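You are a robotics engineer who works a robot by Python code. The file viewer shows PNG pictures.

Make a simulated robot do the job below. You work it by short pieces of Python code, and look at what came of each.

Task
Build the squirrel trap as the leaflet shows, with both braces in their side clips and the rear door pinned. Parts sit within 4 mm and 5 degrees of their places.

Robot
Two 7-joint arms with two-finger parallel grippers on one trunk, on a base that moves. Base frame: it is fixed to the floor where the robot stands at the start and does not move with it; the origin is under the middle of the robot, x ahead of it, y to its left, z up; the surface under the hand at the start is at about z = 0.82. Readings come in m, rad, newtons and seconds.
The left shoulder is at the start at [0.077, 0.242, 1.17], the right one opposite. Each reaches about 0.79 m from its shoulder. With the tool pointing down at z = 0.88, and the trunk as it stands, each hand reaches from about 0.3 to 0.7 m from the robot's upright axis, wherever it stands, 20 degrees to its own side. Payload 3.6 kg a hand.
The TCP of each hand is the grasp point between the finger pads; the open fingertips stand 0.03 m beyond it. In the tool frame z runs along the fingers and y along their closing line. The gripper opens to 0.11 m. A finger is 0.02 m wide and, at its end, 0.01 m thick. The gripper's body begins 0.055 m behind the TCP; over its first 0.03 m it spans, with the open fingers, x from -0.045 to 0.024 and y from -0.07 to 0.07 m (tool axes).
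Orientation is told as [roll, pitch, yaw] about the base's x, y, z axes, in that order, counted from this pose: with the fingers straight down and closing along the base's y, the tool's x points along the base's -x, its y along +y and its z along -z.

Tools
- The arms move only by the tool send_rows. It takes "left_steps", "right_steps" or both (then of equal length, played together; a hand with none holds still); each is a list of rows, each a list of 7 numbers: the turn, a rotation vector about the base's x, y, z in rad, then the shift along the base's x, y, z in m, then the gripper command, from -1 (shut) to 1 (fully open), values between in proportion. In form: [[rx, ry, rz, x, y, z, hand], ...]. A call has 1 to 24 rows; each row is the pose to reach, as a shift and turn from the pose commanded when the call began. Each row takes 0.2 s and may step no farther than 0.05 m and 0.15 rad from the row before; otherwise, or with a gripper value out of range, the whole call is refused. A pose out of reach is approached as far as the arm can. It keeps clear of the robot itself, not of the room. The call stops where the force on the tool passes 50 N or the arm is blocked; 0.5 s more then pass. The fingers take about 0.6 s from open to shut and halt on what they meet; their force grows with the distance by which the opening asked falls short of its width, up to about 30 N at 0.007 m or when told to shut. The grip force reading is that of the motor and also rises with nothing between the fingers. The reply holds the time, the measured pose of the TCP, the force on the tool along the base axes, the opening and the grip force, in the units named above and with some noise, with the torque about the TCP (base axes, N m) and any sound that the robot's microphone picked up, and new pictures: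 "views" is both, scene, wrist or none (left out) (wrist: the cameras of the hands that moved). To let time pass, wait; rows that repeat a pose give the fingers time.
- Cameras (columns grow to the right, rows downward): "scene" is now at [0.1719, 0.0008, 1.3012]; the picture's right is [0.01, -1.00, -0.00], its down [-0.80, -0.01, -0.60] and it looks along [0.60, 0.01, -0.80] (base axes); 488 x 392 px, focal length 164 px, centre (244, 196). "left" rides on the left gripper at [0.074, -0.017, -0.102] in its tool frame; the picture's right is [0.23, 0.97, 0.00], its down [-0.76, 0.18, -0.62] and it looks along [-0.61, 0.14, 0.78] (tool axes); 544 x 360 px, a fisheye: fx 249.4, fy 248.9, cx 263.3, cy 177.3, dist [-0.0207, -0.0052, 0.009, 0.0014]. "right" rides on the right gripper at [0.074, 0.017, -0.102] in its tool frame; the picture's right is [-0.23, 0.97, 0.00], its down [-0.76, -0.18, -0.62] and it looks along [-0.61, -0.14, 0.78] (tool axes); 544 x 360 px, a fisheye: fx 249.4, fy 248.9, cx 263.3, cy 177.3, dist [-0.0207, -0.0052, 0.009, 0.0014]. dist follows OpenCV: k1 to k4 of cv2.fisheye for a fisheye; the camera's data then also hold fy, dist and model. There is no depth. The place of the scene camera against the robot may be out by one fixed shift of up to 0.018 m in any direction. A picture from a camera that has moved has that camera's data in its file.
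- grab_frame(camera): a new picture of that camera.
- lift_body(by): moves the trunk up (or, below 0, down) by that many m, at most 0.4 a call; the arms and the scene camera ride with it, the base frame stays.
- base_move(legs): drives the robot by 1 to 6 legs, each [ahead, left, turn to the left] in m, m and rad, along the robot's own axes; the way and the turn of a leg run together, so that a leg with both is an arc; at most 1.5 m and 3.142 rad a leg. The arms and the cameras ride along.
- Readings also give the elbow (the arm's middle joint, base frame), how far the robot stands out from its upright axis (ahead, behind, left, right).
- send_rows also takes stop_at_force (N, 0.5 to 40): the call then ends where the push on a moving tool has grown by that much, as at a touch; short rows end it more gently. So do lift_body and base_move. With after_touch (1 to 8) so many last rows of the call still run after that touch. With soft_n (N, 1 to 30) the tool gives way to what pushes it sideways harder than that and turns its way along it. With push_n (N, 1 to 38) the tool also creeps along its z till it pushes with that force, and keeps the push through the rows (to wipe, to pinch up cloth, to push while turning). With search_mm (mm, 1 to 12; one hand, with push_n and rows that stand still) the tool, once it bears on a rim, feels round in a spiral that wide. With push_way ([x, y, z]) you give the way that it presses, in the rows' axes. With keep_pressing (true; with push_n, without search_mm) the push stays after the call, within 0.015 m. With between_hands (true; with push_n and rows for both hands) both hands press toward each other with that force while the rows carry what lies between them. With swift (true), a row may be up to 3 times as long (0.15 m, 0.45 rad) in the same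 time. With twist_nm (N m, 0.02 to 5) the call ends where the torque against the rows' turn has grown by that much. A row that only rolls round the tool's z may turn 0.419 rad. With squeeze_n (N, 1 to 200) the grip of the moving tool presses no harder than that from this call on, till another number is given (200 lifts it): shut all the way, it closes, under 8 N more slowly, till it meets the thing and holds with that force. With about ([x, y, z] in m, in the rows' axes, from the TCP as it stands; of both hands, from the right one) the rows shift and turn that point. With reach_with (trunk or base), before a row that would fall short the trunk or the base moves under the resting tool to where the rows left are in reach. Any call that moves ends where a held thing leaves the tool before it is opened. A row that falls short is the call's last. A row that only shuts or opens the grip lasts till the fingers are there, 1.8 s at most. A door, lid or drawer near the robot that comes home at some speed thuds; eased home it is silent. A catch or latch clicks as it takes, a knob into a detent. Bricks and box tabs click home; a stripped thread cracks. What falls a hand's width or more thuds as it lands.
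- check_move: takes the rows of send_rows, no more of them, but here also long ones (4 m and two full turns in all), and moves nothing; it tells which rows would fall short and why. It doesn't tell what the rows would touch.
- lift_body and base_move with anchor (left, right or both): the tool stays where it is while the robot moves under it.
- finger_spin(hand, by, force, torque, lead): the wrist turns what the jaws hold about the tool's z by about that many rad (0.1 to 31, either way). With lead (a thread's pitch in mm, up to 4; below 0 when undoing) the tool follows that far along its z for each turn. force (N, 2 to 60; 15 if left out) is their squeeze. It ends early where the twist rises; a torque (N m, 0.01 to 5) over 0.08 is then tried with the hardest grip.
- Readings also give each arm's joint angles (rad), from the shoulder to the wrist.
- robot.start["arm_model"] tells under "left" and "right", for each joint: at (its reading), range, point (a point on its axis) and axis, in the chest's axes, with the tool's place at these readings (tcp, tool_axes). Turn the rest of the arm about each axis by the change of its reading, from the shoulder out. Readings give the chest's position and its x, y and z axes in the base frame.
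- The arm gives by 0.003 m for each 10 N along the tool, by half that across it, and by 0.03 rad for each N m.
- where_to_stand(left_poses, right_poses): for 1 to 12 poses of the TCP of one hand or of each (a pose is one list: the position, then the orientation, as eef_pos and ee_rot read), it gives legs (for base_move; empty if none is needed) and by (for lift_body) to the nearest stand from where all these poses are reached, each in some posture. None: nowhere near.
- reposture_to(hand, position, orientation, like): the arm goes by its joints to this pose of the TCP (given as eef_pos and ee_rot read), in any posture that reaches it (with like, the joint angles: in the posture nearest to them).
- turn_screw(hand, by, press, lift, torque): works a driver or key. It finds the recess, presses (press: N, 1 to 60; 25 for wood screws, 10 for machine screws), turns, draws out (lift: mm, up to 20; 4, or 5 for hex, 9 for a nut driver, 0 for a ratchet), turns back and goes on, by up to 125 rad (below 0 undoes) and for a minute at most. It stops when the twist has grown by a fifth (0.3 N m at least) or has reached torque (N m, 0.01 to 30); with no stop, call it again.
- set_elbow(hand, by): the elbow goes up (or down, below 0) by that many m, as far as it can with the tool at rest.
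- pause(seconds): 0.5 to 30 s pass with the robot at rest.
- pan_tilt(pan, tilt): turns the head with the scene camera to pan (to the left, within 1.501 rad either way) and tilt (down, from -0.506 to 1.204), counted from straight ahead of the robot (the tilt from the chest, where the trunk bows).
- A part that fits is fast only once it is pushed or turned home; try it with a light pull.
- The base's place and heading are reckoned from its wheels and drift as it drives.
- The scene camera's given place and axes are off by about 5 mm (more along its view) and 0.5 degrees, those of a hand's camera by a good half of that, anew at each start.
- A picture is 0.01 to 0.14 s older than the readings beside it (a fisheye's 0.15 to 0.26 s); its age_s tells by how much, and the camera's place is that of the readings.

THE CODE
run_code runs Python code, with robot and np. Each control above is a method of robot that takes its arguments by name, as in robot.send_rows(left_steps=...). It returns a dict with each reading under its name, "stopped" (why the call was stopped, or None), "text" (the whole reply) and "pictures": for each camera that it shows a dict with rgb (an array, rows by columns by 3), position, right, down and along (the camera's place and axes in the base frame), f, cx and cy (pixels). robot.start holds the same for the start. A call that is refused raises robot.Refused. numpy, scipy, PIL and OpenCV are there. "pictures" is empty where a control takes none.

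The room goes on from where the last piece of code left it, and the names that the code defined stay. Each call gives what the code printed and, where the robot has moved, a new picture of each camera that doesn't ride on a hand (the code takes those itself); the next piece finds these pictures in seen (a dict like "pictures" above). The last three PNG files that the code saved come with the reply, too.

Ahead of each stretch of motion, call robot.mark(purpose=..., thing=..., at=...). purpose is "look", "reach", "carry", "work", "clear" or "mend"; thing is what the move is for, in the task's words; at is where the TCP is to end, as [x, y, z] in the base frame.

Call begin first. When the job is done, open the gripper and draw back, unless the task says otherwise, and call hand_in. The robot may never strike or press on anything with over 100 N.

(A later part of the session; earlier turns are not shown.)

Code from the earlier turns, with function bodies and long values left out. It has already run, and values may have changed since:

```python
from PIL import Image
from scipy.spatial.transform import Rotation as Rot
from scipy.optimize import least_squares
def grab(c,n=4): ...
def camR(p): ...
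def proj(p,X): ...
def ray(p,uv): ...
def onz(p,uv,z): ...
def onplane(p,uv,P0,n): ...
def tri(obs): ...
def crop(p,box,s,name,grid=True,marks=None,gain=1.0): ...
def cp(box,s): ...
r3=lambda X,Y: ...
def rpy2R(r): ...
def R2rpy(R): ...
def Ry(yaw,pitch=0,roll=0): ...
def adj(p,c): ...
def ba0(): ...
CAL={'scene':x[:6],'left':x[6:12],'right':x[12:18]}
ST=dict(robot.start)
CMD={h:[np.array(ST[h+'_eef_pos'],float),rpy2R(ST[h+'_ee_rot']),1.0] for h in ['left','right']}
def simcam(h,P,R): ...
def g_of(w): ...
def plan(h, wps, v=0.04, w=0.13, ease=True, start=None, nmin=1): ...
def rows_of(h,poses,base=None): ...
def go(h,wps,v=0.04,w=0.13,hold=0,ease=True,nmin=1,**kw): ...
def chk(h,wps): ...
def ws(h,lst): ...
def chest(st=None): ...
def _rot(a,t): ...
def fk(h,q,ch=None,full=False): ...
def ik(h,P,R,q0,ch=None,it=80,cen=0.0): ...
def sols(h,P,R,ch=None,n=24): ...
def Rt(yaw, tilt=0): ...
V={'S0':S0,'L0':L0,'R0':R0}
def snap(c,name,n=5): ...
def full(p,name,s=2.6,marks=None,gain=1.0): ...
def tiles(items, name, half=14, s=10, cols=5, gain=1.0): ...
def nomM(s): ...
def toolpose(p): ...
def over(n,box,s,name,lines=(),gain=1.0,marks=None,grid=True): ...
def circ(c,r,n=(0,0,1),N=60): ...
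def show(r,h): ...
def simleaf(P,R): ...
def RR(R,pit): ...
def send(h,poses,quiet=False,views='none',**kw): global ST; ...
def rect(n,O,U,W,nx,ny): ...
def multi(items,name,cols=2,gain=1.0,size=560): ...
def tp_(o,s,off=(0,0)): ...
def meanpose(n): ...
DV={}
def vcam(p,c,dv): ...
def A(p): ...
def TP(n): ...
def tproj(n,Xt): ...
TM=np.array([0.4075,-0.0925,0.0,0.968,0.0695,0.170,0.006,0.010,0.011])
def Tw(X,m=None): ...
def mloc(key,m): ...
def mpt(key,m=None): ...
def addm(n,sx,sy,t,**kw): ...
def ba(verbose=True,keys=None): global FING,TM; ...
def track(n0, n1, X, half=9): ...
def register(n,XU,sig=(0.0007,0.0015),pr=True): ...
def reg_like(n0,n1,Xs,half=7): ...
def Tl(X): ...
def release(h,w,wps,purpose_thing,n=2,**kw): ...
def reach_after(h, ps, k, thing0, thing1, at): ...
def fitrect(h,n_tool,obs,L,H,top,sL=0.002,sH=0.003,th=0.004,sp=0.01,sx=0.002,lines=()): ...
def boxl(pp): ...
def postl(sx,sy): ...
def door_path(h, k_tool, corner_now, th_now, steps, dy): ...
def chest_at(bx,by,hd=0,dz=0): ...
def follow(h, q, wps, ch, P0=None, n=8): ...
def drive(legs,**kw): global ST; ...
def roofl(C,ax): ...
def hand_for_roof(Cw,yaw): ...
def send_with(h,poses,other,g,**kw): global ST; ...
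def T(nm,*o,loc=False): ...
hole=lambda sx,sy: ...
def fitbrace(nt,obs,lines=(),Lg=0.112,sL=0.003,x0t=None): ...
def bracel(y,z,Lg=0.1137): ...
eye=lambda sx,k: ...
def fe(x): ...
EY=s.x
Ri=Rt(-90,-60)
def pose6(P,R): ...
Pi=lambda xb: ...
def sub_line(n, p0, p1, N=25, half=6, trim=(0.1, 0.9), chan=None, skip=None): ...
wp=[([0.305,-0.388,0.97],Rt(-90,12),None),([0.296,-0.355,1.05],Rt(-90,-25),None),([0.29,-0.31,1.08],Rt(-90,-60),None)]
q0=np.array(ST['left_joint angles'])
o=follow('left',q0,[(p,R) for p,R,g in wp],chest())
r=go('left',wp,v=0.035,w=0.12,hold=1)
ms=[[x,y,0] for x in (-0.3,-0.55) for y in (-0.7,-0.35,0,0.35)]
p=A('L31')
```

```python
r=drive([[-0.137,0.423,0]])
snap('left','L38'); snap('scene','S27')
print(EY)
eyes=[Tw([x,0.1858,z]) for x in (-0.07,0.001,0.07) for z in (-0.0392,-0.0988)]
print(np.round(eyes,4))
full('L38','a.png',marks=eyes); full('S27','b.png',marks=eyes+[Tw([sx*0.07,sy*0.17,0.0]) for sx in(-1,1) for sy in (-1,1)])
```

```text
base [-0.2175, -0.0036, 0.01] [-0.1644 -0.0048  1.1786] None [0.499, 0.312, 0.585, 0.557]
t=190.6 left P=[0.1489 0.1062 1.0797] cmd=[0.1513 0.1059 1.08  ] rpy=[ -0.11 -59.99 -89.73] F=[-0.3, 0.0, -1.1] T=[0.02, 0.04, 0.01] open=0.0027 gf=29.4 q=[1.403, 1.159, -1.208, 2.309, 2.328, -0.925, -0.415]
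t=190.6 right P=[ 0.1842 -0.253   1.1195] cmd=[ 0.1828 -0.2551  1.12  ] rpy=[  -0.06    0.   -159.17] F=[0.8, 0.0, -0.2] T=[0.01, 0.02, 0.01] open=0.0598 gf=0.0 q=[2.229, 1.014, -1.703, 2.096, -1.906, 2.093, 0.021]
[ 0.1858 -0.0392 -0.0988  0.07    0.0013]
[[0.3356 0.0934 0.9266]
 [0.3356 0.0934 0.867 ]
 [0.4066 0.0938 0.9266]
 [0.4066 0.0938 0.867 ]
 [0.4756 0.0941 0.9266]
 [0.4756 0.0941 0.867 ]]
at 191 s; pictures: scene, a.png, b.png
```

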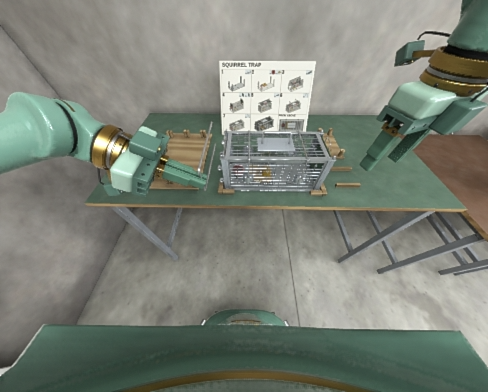

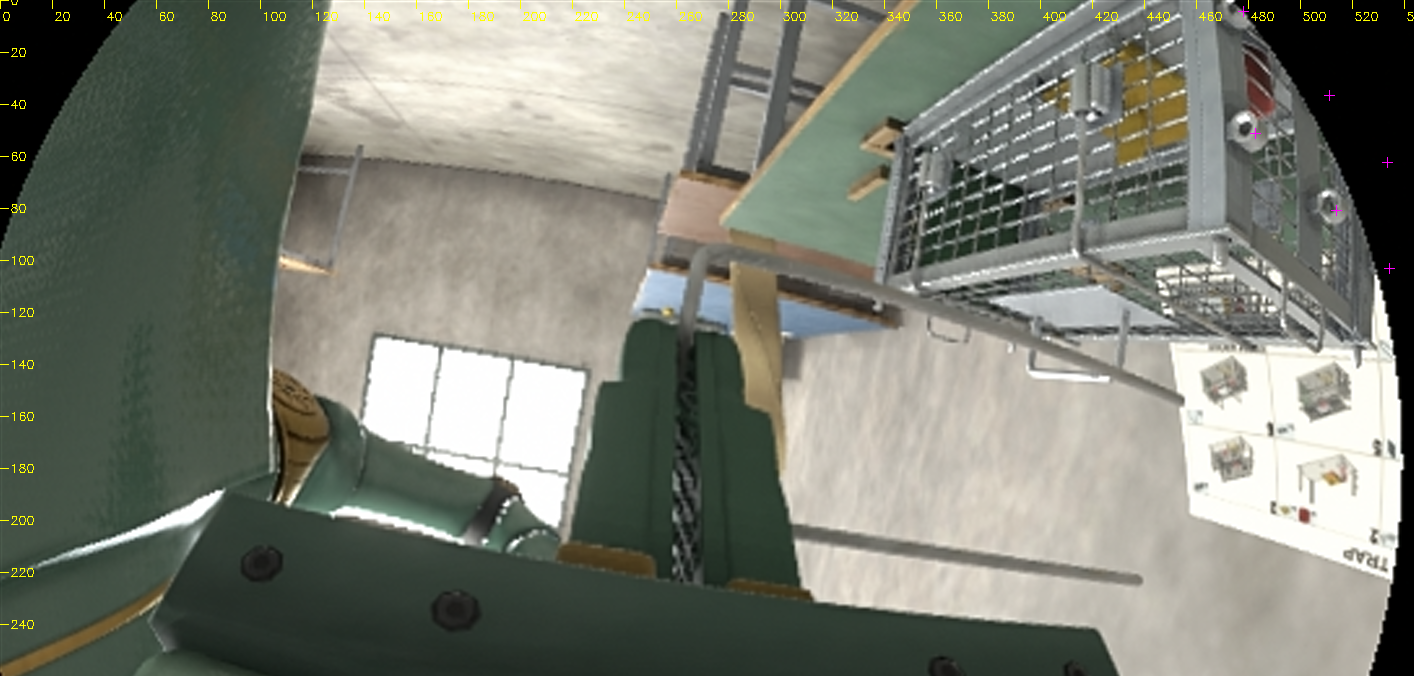

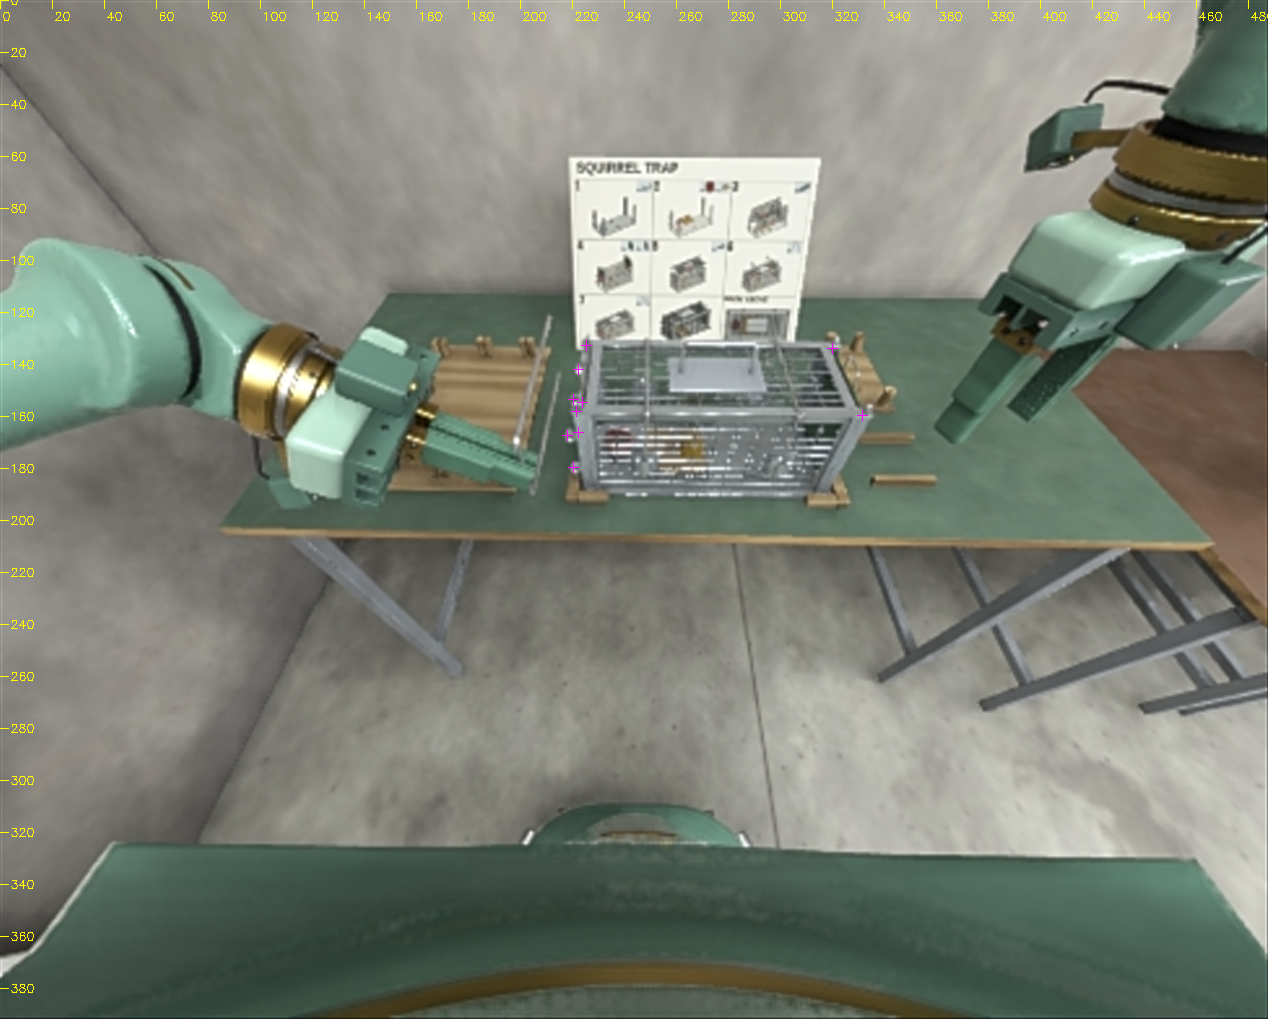

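```python
print('wall',onz(A('S27'),(200/2.6,840/2.6),0),onz(A('S27'),(320/2.6,595/2.6),0))
tiles([('L35',(272.3,95.3),'NL'),('L35',(455.5,154.3),'FL'),('L35',(439,223.7),'FR'),('L37',(272.3,96),'NL'),('L37',(453.5,153.8),'FL'),('L37',(437.5,222.8),'FR'),('L38',(272.3,96),'NL'),('L38',(453.5,153.8),'FL'),('L38',(437.5,222.8),'FR')],'a.png',half=14,s=12,cols=3)
tiles([('S27',(211,122),'tip up'),('S27',(214.5,144),'tip lo'),('S27',(198.7,170),'cor up'),('S27',(205,189),'cor lo'),('S27',(219.5,168),'eye up'),('S27',(221.5,180),'eye lo')],'b.png',half=12,s=14,cols=3)
```

```text
wall [-0.1073  1.0462  0.    ] [0.5357 1.0568 0.    ]
at 191 s; pictures: a.png, b.png
```

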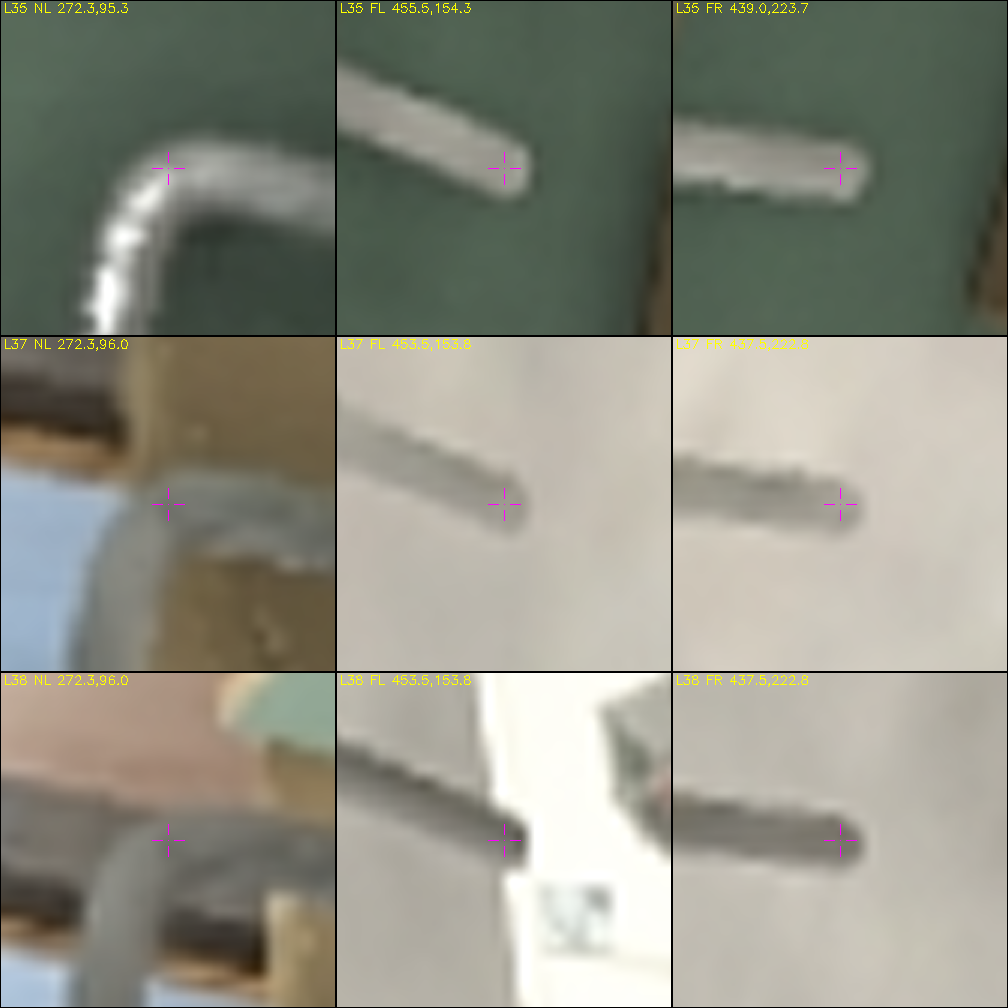

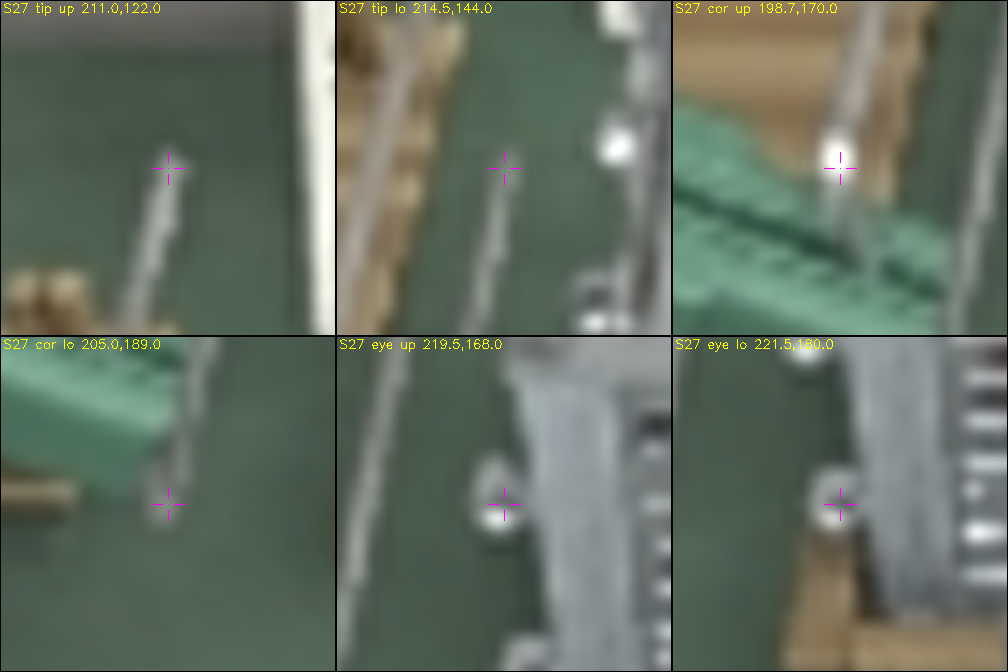

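```python
def pinpts(v,s=0.060):
    # v: mid x,y,z (tool), bridge angle a, yaw about bridge b, in-plane c, L
    x,y,z,a,b,c,L=v
    e=np.array([np.cos(a),0,np.sin(a)]); n=np.array([-np.sin(a),0,np.cos(a)]); l=np.array([0,1.,0])
    Rr=Rot.from_rotvec(n*c).as_matrix()@Rot.from_rotvec(e*b).as_matrix()
    e=Rr@e; l=Rr@l; m=np.array([x,y,z])
    return dict(cl=m+e*s/2,cu=m-e*s/2,tl=m+e*s/2+l*L,tu=m-e*s/2+l*L,m=m,e=e,l=l)
def w_of(n,X):
    P,R=TP(n); return P+R@X
def linepts(n,a,b,ts,dark=False,half=7):
    from scipy.ndimage import map_coordinates
    im=V[n]['rgb'].astype(float); out=[]
    for t in ts:
        X=a+(b-a)*t; u=proj(A(n),X); d=proj(A(n),X+(b-a)*0.01)-u; d/=np.linalg.norm(d); nn=np.array([-d[1],d[0]]); s=np.linspace(-half,half,113)
        pr=np.stack([np.mean([map_coordinates(im[...,c],[(u+k*d)[1]+s*nn[1],(u+k*d)[0]+s*nn[0]],order=1) for k in (-1.5,-0.5,0.5,1.5)],0) for c in range(3)],1)
        bg=np.linspace(pr[:8].mean(0),pr[-8:].mean(0),len(s)); w=np.linalg.norm(pr-bg,axis=1)
        m=w>0.4*w.max(); out.append((u+nn*(s[m].min()+s[m].max())/2,s[m].max()-s[m].min()))
    return out
def dist_to_seg(n,a,b,u):
    ts=np.linspace(-0.1,1.1,121); U=proj(A(n),a+(b-a)*ts[:,None]); i=np.argmin(np.linalg.norm(U-u,axis=1)); i=min(max(i,1),119)
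    d=U[i+1]-U[i-1]; d/=np.linalg.norm(d); return (u-U[i])@np.array([-d[1],d[0]])
v0=np.array([0.001,0,0.023,np.radians(30),0,0,0.158])
p=pinpts(v0); W=lambda n,k:w_of(n,p[k])
lo35=linepts('L35',W('L35','cl'),W('L35','tl'),[0.08,0.14,0.4,0.5,0.6,0.92]); up35=linepts('L35',W('L35','cu'),W('L35','tu'),[0.25,0.35,0.45,0.55,0.65,0.95])
print([round(w,1) for u,w in lo35+up35])
def f(v):
    p=pinpts(v[:7],v[7]); Wd={k:w_of('L35',p[k]) for k in ('cl','cu','tl','tu')}
    r=[dist_to_seg('L35',Wd['cl'],Wd['tl'],u)/0.3 for u,w in lo35]+[dist_to_seg('L35',Wd['cu'],Wd['tu'],u)/0.3 for u,w in up35]
    r+=list((proj(A('L35'),Wd['tl'])-[455.5,154.5])/0.3)+list((proj(A('L35'),Wd['tu'])-[439.2,223.8])/0.3)
    r+=[dist_to_seg('L35',Wd['cl'],Wd['cu'],np.array([267.3,110.0]))/0.5,v[1]/0.0003,v[5]/0.004,(v[7]-0.060)/0.0002]
    r+=[(Wd['cl'][2]-Wd['cu'][2])/0.0003,(Wd['tl'][2]-Wd['cl'][2])/0.0007]
    return np.array(r)
s=least_squares(f,np.r_[v0,0.06],x_scale=[1e-3]*3+[1e-2]*3+[1e-3]*2); v35=s.x; print(v35.round(4),s.fun.round(1))
p=pinpts(v35[:7]); print({k:w_of('L35',p[k]).round(4) for k in ('cl','cu','tl','tu')})
lo38=linepts('L37',W('L37','cl'),W('L37','tl'),[0.5,0.6,0.7,0.8,0.9]); up38=linepts('L38',W('L38','cu'),W('L38','tu'),[0.25,0.35,0.45,0.55,0.65,0.8,0.92])
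print([round(w,1) for u,w in lo38+up38])
def f2(v):
    p=pinpts(np.r_[v,v35[6]],v35[7]); Wd={k:w_of('L38',p[k]) for k in ('cl','cu','tl','tu')}
    r=[dist_to_seg('L38',Wd['cl'],Wd['tl'],u)/0.3 for u,w in lo38]+[dist_to_seg('L38',Wd['cu'],Wd['tu'],u)/0.3 for u,w in up38]
    r+=list((proj(A('L38'),Wd['tl'])-[453.5,153.8])/0.3)+list((proj(A('L38'),Wd['tu'])-[437.6,222.9])/0.3)
    r+=list((v-v35[:6])/[0.0004,0.0002,0.0004,0.006,0.05,0.005])
    return np.array(r)
s=least_squares(f2,v35[:6],x_scale=[1e-3]*3+[1e-2]*3); vp=np.r_[s.x,v35[6]]; print(vp.round(4),s.fun.round(1))
p=pinpts(vp); print({k:w_of('L38',p[k]).round(4) for k in ('cl','cu','tl','tu')})
print({k:proj(A('S27'),w_of('L38',p[k])).round(1) for k in ('cl','cu','tl','tu')})
print([proj(A('S27'),e).round(1) for e in eyes[:2]])
```

```text
[np.float64(5.9), np.float64(5.4), np.float64(5.5), np.float64(5.1), np.float64(5.5), np.float64(4.6), np.float64(4.9), np.float64(5.5), np.float64(5.0), np.float64(5.6), np.float64(5.5), np.float64(4.8)]
[ 0.0011  0.      0.0222  0.5225  0.0017 -0.0049  0.1594  0.06  ] [-0.5  0.6  0.1  0.2 -0.5 -0.4  0.8 -0.2  0.3 -0.3 -0.6  0.4  0.6 -0.5 -0.4  0.5 -0.1  0.2 -1.2 -0.  -0.3 -0.4]
{'cl': array([ 0.3095, -0.354 ,  0.8384]), 'cu': array([ 0.3101, -0.414 ,  0.8385]), 'tl': array([ 0.4689, -0.3523,  0.8381]), 'tu': array([ 0.4696, -0.4123,  0.8382])}
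[np.float64(5.5), np.float64(4.9), np.float64(4.8), np.float64(4.6), np.float64(4.5), np.float64(5.9), np.float64(6.0), np.float64(5.9), np.float64(5.5), np.float64(5.1), np.float64(4.8), np.float64(4.6)]
[ 0.0015  0.      0.0225  0.5254  0.0159 -0.0038  0.1594] [ 0.3 -0.7 -0.8 -0.   0.3 -0.6 -0.3 -0.1  0.2  0.4  0.2  0.4  0.9 -0.2 -0.4 -0.2  1.  -0.1  0.7  0.5  0.3  0.2]
{'cl': array([0.1492, 0.0876, 1.037 ]), 'cu': array([0.1495, 0.0876, 1.097 ]), 'tl': array([0.3087, 0.0856, 1.0362]), 'tu': array([0.309 , 0.0856, 1.0962])}
{'cl': array([203.6, 190.5]), 'cu': array([196.9, 169.3]), 'tl': array([214.7, 144.1]), 'tu': array([211. , 122.4])}
[array([218.1, 167.5]), array([220.2, 179.8])]
at 191 s; pictures: none, as the robot has not moved
```

```python
def tool_for(mid,yaw,v=None,pitch=0.0):
    # TCP pose that sets the pin's bridge middle at mid, legs along yaw, bridge upright
    p=pinpts(vp if v is None else v)
    l=np.array([np.cos(yaw)*np.cos(pitch),np.sin(yaw)*np.cos(pitch),np.sin(pitch)]); e=np.array([0,0,-1.]); e-=l*(e@l); e/=np.linalg.norm(e)
    Wm=np.c_[e,l,np.cross(e,l)]; Tm=np.c_[p['e'],p['l'],np.cross(p['e'],p['l'])]
    R=Wm@Tm.T; return np.asarray(mid)-R@p['m'],R
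Ph,Rh=tool_for([0.150,0.0895,0.897],0.004)
print(Ph,np.degrees(R2rpy(Rh)))
Ph=Ph+[0.002,0,0.0005]
c=chk('left',[(Ph,Rh,None),(Ph+[0.16,0.001,0],Rh,None)])
if 'every row' in c['text']:
    r=go('left',[(Ph,Rh,None)],v=0.035,hold=2)
    snap('left','L39'); snap('scene','S28')
    full('L39','a.png',marks=eyes); print(r['left_elbow'])
```

```text
[0.1496 0.1082 0.9096] [  0.4286 -59.8934 -89.2292]
every row is in reach
t=193.1 left P=[0.1505 0.1093 0.9109] cmd=[0.1516 0.1082 0.9101] rpy=[  0.63 -59.53 -89.61] F=[-0.5, -0.2, 0.2] T=[0.01, 0.02, 0.02] open=0.0027 gf=30.1 q=[1.005, 1.093, -1.333, 2.138, 2.105, -0.695, -0.86]
  | left joints allow a turn about the tool's z of: [2.269, -4.538]
[-0.0189, 0.5027, 1.0692]
at 193 s; pictures: scene, a.png
```

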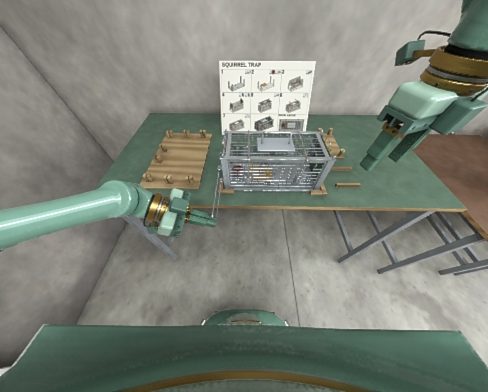

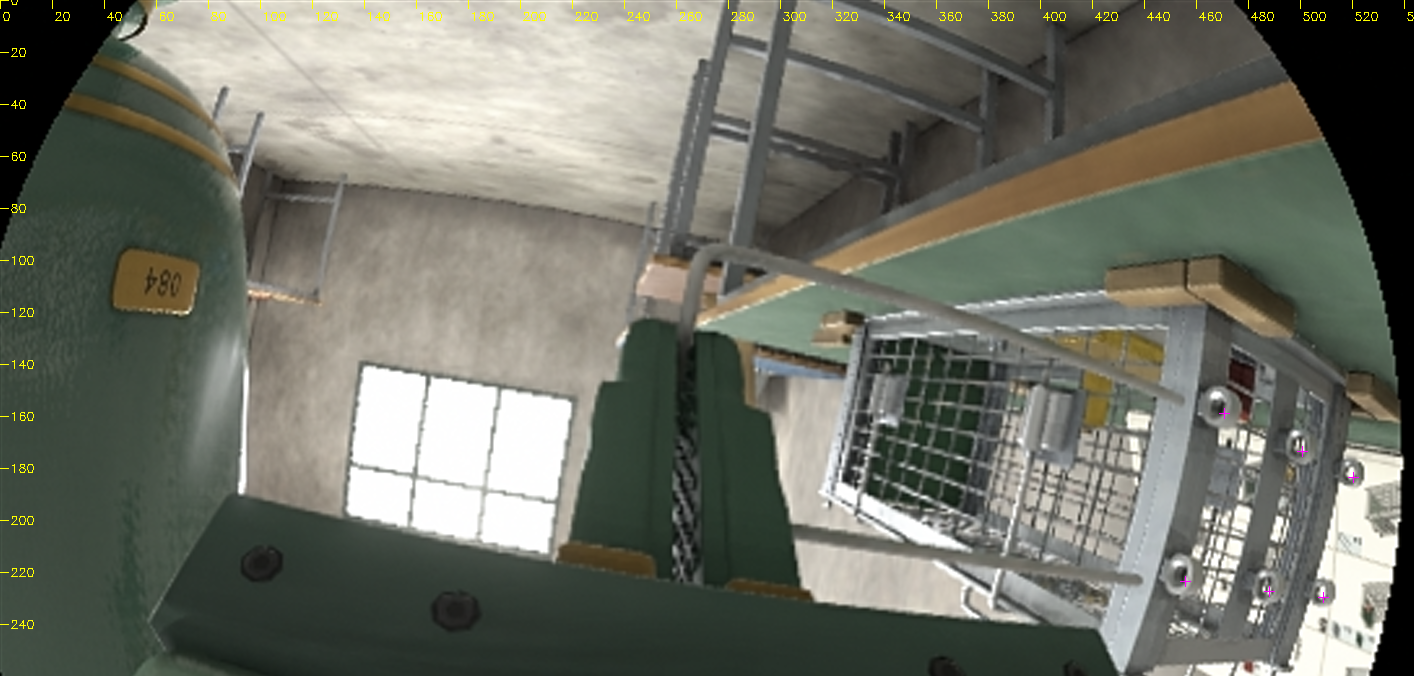

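```python
crop(V['L39'],(425,135,535,245),10,'a.png')
crop(V['L38'],(445,0,535,140),8,'b.png')
crop(V['S28'],(200,130,250,235),10,'c.png')
```

```text
at 193 s; pictures: a.png, b.png, c.png
```

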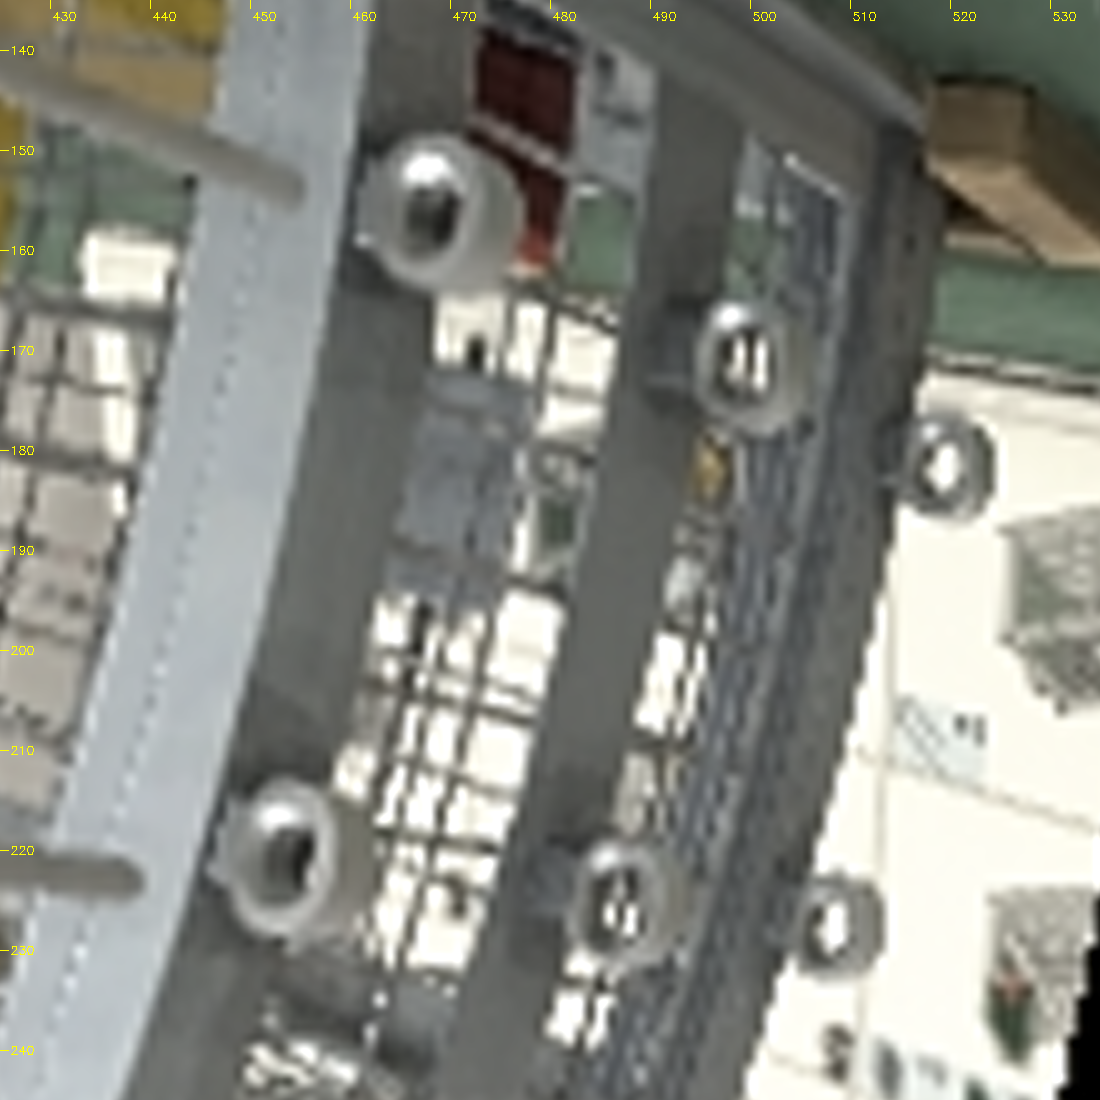

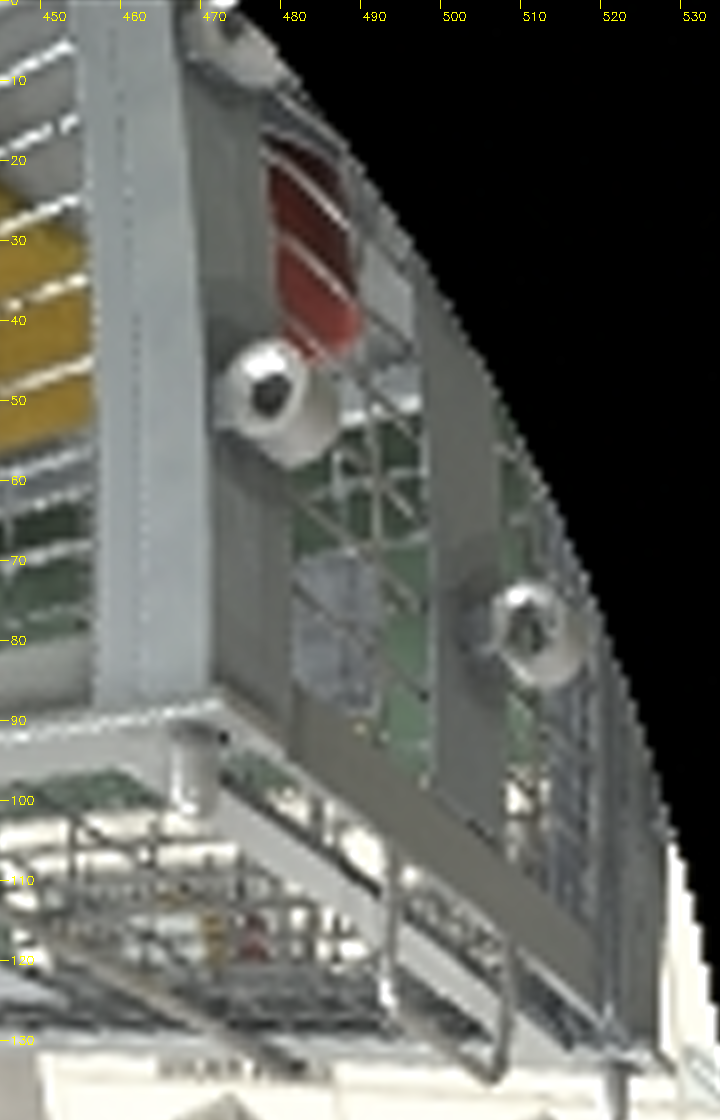

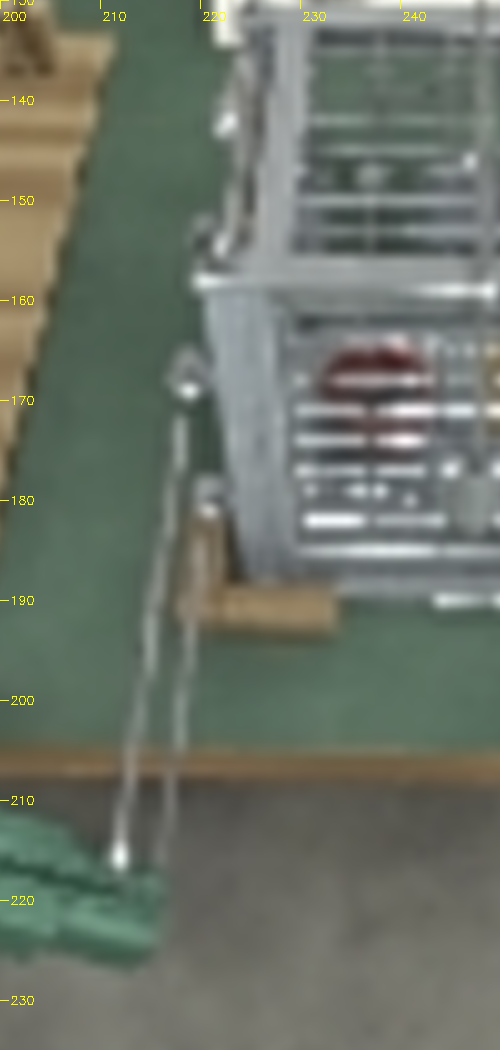

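```python
ELoc={'nl':[-0.07,0.1858,-0.0988],'nu':[-0.07,0.1858,-0.0392],'dl':[0.001,0.1858,-0.0988],'du':[0.001,0.1858,-0.0392],'fl':[0.07,0.1858,-0.0988],'fu':[0.07,0.1858,-0.0392]}
ELoc={k:np.array([v[0] if k[0]!='d' else 0.0,v[1],-0.069+(0.03 if k[1]=='u' else -0.03)]) for k,v in ELoc.items()}
O39={'nl':(469.6,156.4),'nu':(454.9,221.0),'dl':(500.0,171.6),'du':(487.3,225.4),'fl':(519.4,181.5),'fu':(508.4,227.7)}
O38={'nu':(480.3,50.3),'du':(512,79.2)}
tiles([('L39',u,k) for k,u in O39.items()]+[('L38',u,k) for k,u in O38.items()],'a.png',half=12,s=12,cols=4)
def fit_eyes(obs,m0,free_door=True,sigv=(0.0007,0.002)):
    names=list(obs)
    def f(v):
        m=v[:4]; r=[]
        for i,n in enumerate(names):
            d=v[7+6*i:13+6*i]; cam=vcam(V[n],CAL[V[n]['cam']],np.r_[meanpose(n),0,0,0]+d)
            for k,u in obs[n].items():
                X=ELoc[k]+(v[4:7] if k[0]=='d' else 0)
                r+=list((proj(cam,Tw(X,m))-u)/0.3)
            r+=list(d[:3]/sigv[0])+list(d[3:]/sigv[1])
        r+=list(v[4:7]/[0.001,0.0007,0.0005])+[(m[2]-m0[2])/0.006,(m[3]-m0[3])/0.001]
        return np.array(r)
    s=least_squares(f,np.r_[m0,np.zeros(3+6*len(names))],x_scale=1e-3)
    for i,n in enumerate(names): DV[n]=np.r_[meanpose(n),0,0,0]+s.x[7+6*i:13+6*i]
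    C=np.linalg.inv(s.jac.T@s.jac)
    print('trap',s.x[:4].round(4),'sd',np.sqrt(np.diag(C))[:4].round(4),'door',(s.x[4:7]*1000).round(1),'views',(s.x[7:]*1000).round(1),'res',s.fun.round(1))
    return s.x[:4]
def pin_vs(n,m,v=None):
    p=pinpts(vp if v is None else v); c,s_=np.cos(m[2]),np.sin(m[2]); out={}
    for k in ('cl','cu','tl','tu'):
        d=w_of(n,p[k])-m[[0,1,3]]; L=np.array([c*d[0]+s_*d[1],-s_*d[0]+c*d[1],d[2]])
        out[k]=((L-ELoc['n'+k[1]])*1000).round(1)
    print(n,out); return out
print(TM)
TM2=fit_eyes({'L39':O39},TM[:4].copy()); pin_vs('L39',TM2)
TM2=fit_eyes({'L39':O39,'L38':O38},TM[:4].copy()); pin_vs('L39',TM2)
p=pinpts(vp)
print({k:proj(A('L39'),w_of('L39',p[k])).round(1) for k in ('tl','tu')})
print({k:proj(A('S28'),w_of('L39',p[k])).round(1) for k in ('cl','cu','tl','tu')},{k:proj(A('S28'),Tw(X,TM2)).round(1) for k,X in ELoc.items()})
```

```text
[ 0.4066 -0.092   0.0056  0.9658  0.0699  0.1701  0.0055  0.0086  0.012 ]
trap [ 0.4075 -0.0944  0.0055  0.9648] sd [0.0016 0.0011 0.0035 0.0007] door [0.6 0.4 0.2] views [-0.   0.   0.5 -0.3 -1.3  0. ] res [-0.   0.2  0.1  0.1 -0.  -0.4 -0.3  0.   0.5  0.4 -0.4 -0.  -0.   0.   0.7 -0.2 -0.7  0.   0.6  0.6  0.4 -0.  -1. ]
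L39 {'cl': array([-185.3,    0.4,    3. ]), 'cu': array([-185.6,    0.2,    3. ]), 'tl': array([-25.9,  -0.2,   3.6]), 'tu': array([-26.1,  -0.4,   3.6])}
trap [ 0.4069 -0.0946  0.0051  0.9645] sd [0.0014 0.0008 0.0032 0.0006] door [0.2 0.6 0.1] views [-0.2 -0.2  0.3 -0.1 -1.  -0.5  0.2  0.2  0.4 -0.2 -1.3  0.5] res [-0.1  0.1  0.1  0.2 -0.  -0.8 -0.4  0.   0.5  0.5 -0.4  0.2 -0.3 -0.2  0.4 -0.1 -0.5 -0.2  0.1 -0.2  0.1  0.5  0.3  0.2  0.5 -0.1 -0.6  0.3  0.2  0.9  0.3
 -0.1 -1.3]
L39 {'cl': array([-185.2,    0.3,    3.1]), 'cu': array([-185.4,    0.1,    3.1]), 'tl': array([-25.7,  -0.3,   3.6]), 'tu': array([-25.9,  -0.5,   3.6])}
{'tl': array([453.8, 153.7]), 'tu': array([437.5, 222.9])}
{'cl': array([214. , 226.5]), 'cu': array([210.7, 216.2]), 'tl': array([220. , 184.7]), 'tu': array([217.9, 172.4])} {'nl': array([220.8, 179.9]), 'nu': array([218.8, 167.6]), 'dl': array([222.7, 166.5]), 'du': array([220.9, 153.9]), 'fl': array([224.3, 154.7]), 'fu': array([222.8, 142.1])}
at 193 s; pictures: a.png
```

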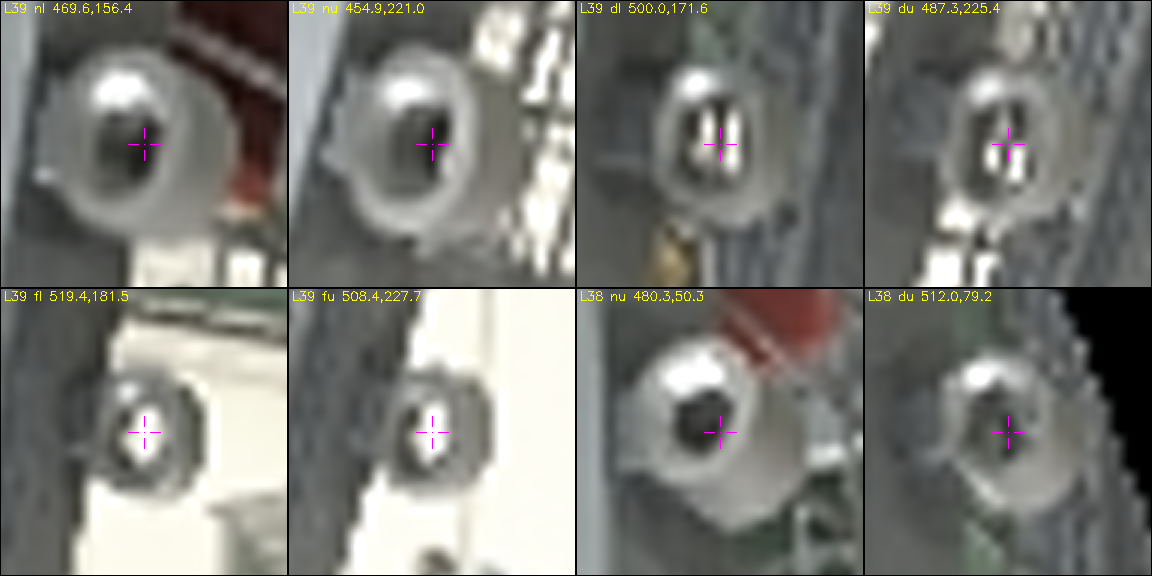

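```python
p=pinpts(vp); Wd={k:w_of('L39',p[k]) for k in ('cl','cu','tl','tu')}
for a_,b_ in (('cu','tu'),('cl','tl')):
    ts=[0.1,0.2,0.35,0.45,0.55,0.85,0.95]
    L=linepts('S28',Wd[a_],Wd[b_],ts,half=2.2)
    print(a_,[(t,round(float(dist_to_seg('S28',Wd[a_],Wd[b_],u)),2)) for t,(u,w) in zip(ts,L)])
P,R=TP('L39')
fing=[[P+R@np.array([sx*0.01,sy*0.0115,z]) for sx,sy in ((1,1),(1,-1),(-1,-1),(-1,1),(1,1))] for z in (0.03,)]
over('S28',(185,140,245,235),11,'a.png',lines=[[Wd['tl'],Wd['cl'],Wd['cu'],Wd['tu']],fing[0]],marks=[Tw(X,TM2) for X in ELoc.values()])
```

```text
cu [(0.1, 0.77), (0.2, 0.77), (0.35, 0.75), (0.45, 0.75), (0.55, 0.43), (0.85, 0.37), (0.95, 0.39)]
cl [(0.1, -0.04), (0.2, -0.39), (0.35, 0.59), (0.45, 0.57), (0.55, 0.43), (0.85, 0.04), (0.95, 0.1)]
at 193 s; pictures: a.png
```

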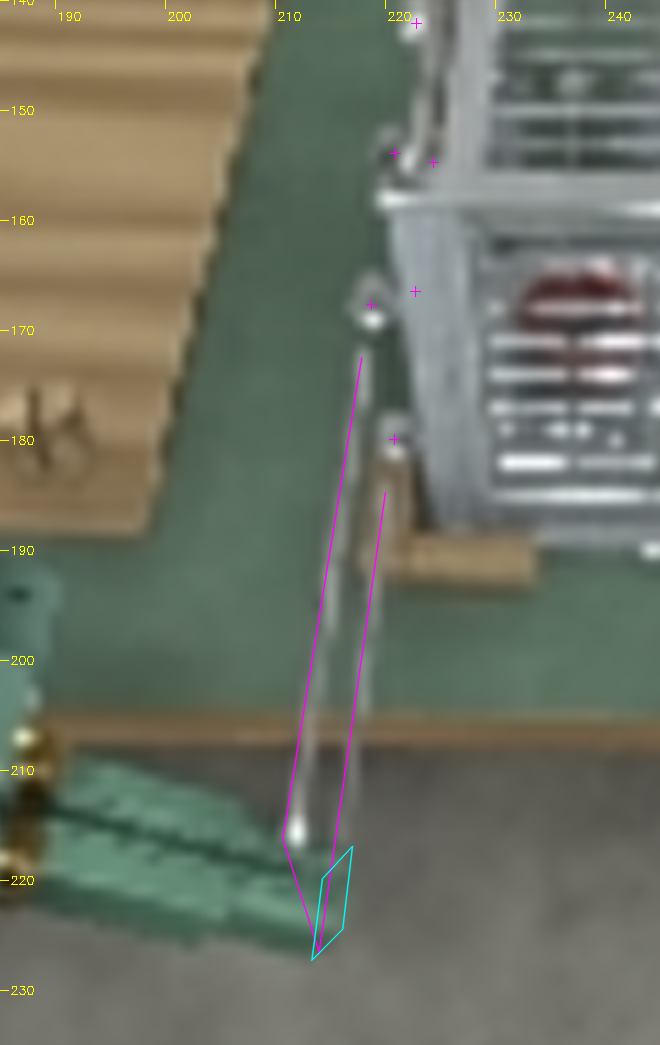

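```python
robot.mark(purpose='work',thing='pin',at=[0.312,0.111,0.907])
P0,R0,_=CMD['left']
R1=Rot.from_euler('y',0.0025).as_matrix()@R0
r=go('left',[(P0+[0.016,0.0008,-0.0032],R1,None)],v=0.007,hold=2)
snap('left','L40'); snap('scene','S29')
def eye_track(n0,n1,m,keys=ELoc):
    return {k:track(n0,n1,Tw(ELoc[k],m),7) for k in keys}
tr=eye_track('L39','L40',TM2); print(tr)
crop(V['L40'],(415,130,535,245),9,'a.png')
```

```text
t=194.3 left P=[0.166  0.1093 0.9073] cmd=[0.1676 0.109  0.9069] rpy=[  0.63 -59.53 -89.61] F=[0.2, 0.3, -0.4] T=[-0.03, 0.03, -0.01] open=0.0027 gf=30.4 q=[1.009, 1.061, -1.318, 2.079, 2.147, -0.73, -0.885]
  | left joints allow a turn about the tool's z of: [2.269, -4.538]
{'nl': (array([460.1599, 155.3086]), np.float64(0.9523208764311012)), 'nu': (array([444.4208, 222.6664]), np.float64(0.8698048205226484)), 'dl': (array([493.4286, 170.6338]), np.float64(0.8882481238228972)), 'du': (array([479.654 , 226.7699]), np.float64(0.7500970748383391)), 'fl': (array([515.3928, 181.6517]), np.float64(0.9712232792624752)), 'fu': (array([503.317, 229.38 ]), np.float64(0.9886008585112788))}
at 194 s; pictures: scene, a.png
```

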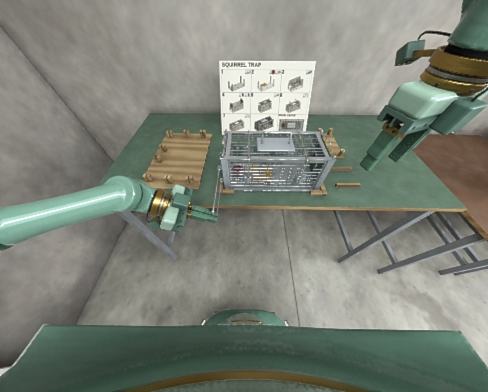

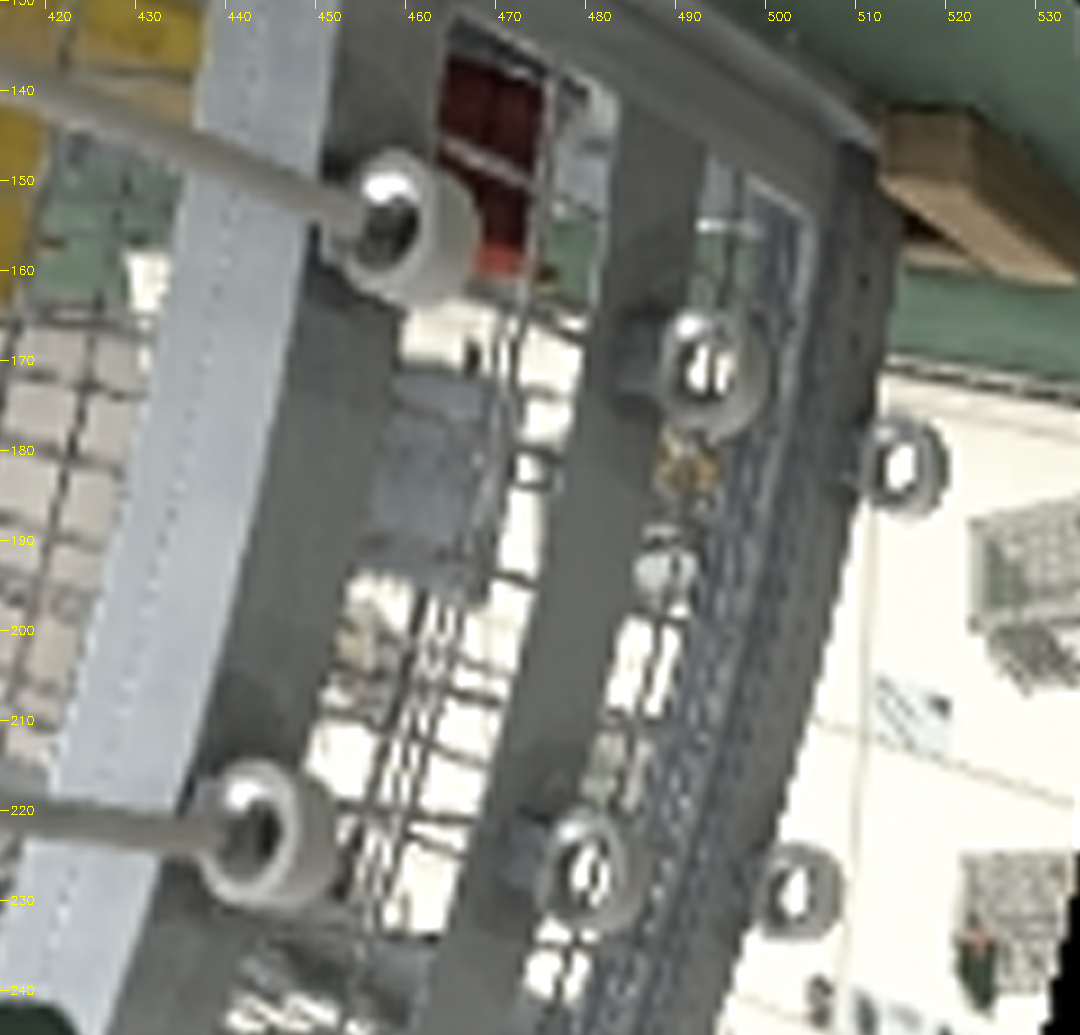

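```python
O40={'nl':(460.2,155.3),'nu':(444.5,222.6),'dl':(493.7,171.2),'du':(480.3,226.8),'fl':(515.3,181.7),'fu':(503.4,229.4)}
TM2=fit_eyes({'L39':O39,'L38':O38,'L40':O40},TM[:4].copy()); pin_vs('L39',TM2); pin_vs('L40',TM2)
p=pinpts(vp); Wd={k:w_of('L40',p[k]) for k in ('cl','cu','tl','tu')}
for a_,b_ in (('cu','tu'),('cl','tl')):
    ts=[0.1,0.2,0.35,0.45,0.55,0.85,0.95]
    L=linepts('S29',Wd[a_],Wd[b_],ts,half=2.2)
    print(a_,[(t,round(float(dist_to_seg('S29',Wd[a_],Wd[b_],u)),2)) for t,(u,w) in zip(ts,L)])
over('S29',(200,150,235,230),13,'a.png',marks=[Tw(X,TM2) for X in ELoc.values()])
print(TP('L40'),CMD['left'])
```

```text
trap [ 0.4075 -0.0947  0.0063  0.964 ] sd [0.0011 0.0006 0.0026 0.0005] door [0.4 0.5 0.1] views [-0.2 -0.2 -0.1  0.3 -0.5 -0.3  0.2  0.2  0.2 -0.  -1.   0.5  0.  -0.   0.8 -1.1 -1.6 -0.3] res [-0.1  0.1  0.1 -0.1 -0.2 -0.7 -0.4 -0.2  0.6  0.7 -0.2  0.2 -0.3 -0.3 -0.1  0.1 -0.3 -0.1  0.1 -0.3  0.   0.5  0.3  0.3  0.3 -0.  -0.5  0.3 -0.2  0.2  0.3
 -0.   0.2 -0.5 -0.1  0.7 -0.4  0.3 -0.1 -0.2  0.  -0.   1.1 -0.6 -0.8 -0.2  0.4  0.7  0.3  0.1 -1.9]
L39 {'cl': array([-185.4,    0.7,    3.2]), 'cu': array([-185.6,    0.4,    3.2]), 'tl': array([-26. ,  -0.1,   3.7]), 'tu': array([-26.2,  -0.3,   3.7])}
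L40 {'cl': array([-169.7,    1. ,    0.6]), 'cu': array([-169.9,    0.8,    0.6]), 'tl': array([-10.3,   0.2,   1. ]), 'tu': array([-10.5,  -0. ,   1. ])}
cu [(0.1, 0.71), (0.2, 0.73), (0.35, 0.71), (0.45, 0.61), (0.55, 0.41), (0.85, 0.29), (0.95, 0.12)]
cl [(0.1, -0.0), (0.2, -0.02), (0.35, 0.59), (0.45, 0.41), (0.55, 0.47), (0.85, 0.26), (0.95, 0.14)]
(array([0.1661, 0.1091, 0.9081]), array([[-0.0031,  0.9998,  0.0181],
       [ 0.5041,  0.0172, -0.8635],
       [-0.8636,  0.0065, -0.5041]])) [array([0.1676, 0.109 , 0.9069]), array([[-0.0089,  0.9998,  0.0179],
       [ 0.5016,  0.0199, -0.8649],
       [-0.8651,  0.0013, -0.5016]]), -1.0]
at 194 s; pictures: a.png
```

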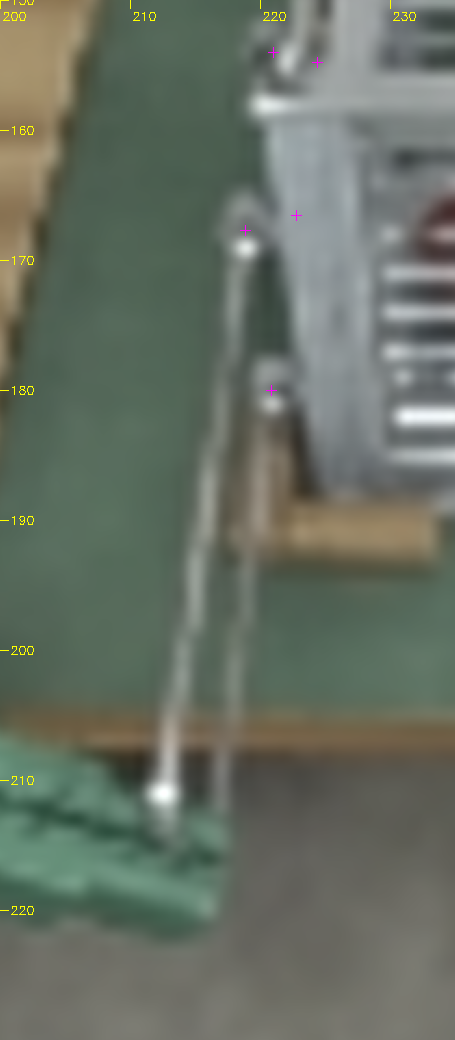

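```python
P0,R0,_=CMD['left']
ux=np.array([1,0.006,0])
ps=plan('left',[(P0+ux*0.004+[0,0,-0.0006],None,None),(P0+ux*0.068+[0,0,-0.0006],None,None)],v=0.005,ease=False)
r=send('left',ps+[ps[-1]]*2,stop_at_force=4)
snap('left','L41'); snap('scene','S30')
crop(V['L41'],(360,110,535,255),6.5,'a.png')
```

```text
t=197.7 left P=[0.2344 0.1106 0.907 ] cmd=[0.2356 0.1094 0.9063] rpy=[  0.52 -59.59 -89.04] F=[-0.9, 0.1, 0.2] T=[0.01, 0.06, 0.0] open=0.0027 gf=30.0 q=[1.061, 0.922, -1.258, 1.819, 2.295, -0.89, -0.932]
  | left joints allow a turn about the tool's z of: [2.443, -4.363]
at 198 s; pictures: scene, a.png
```

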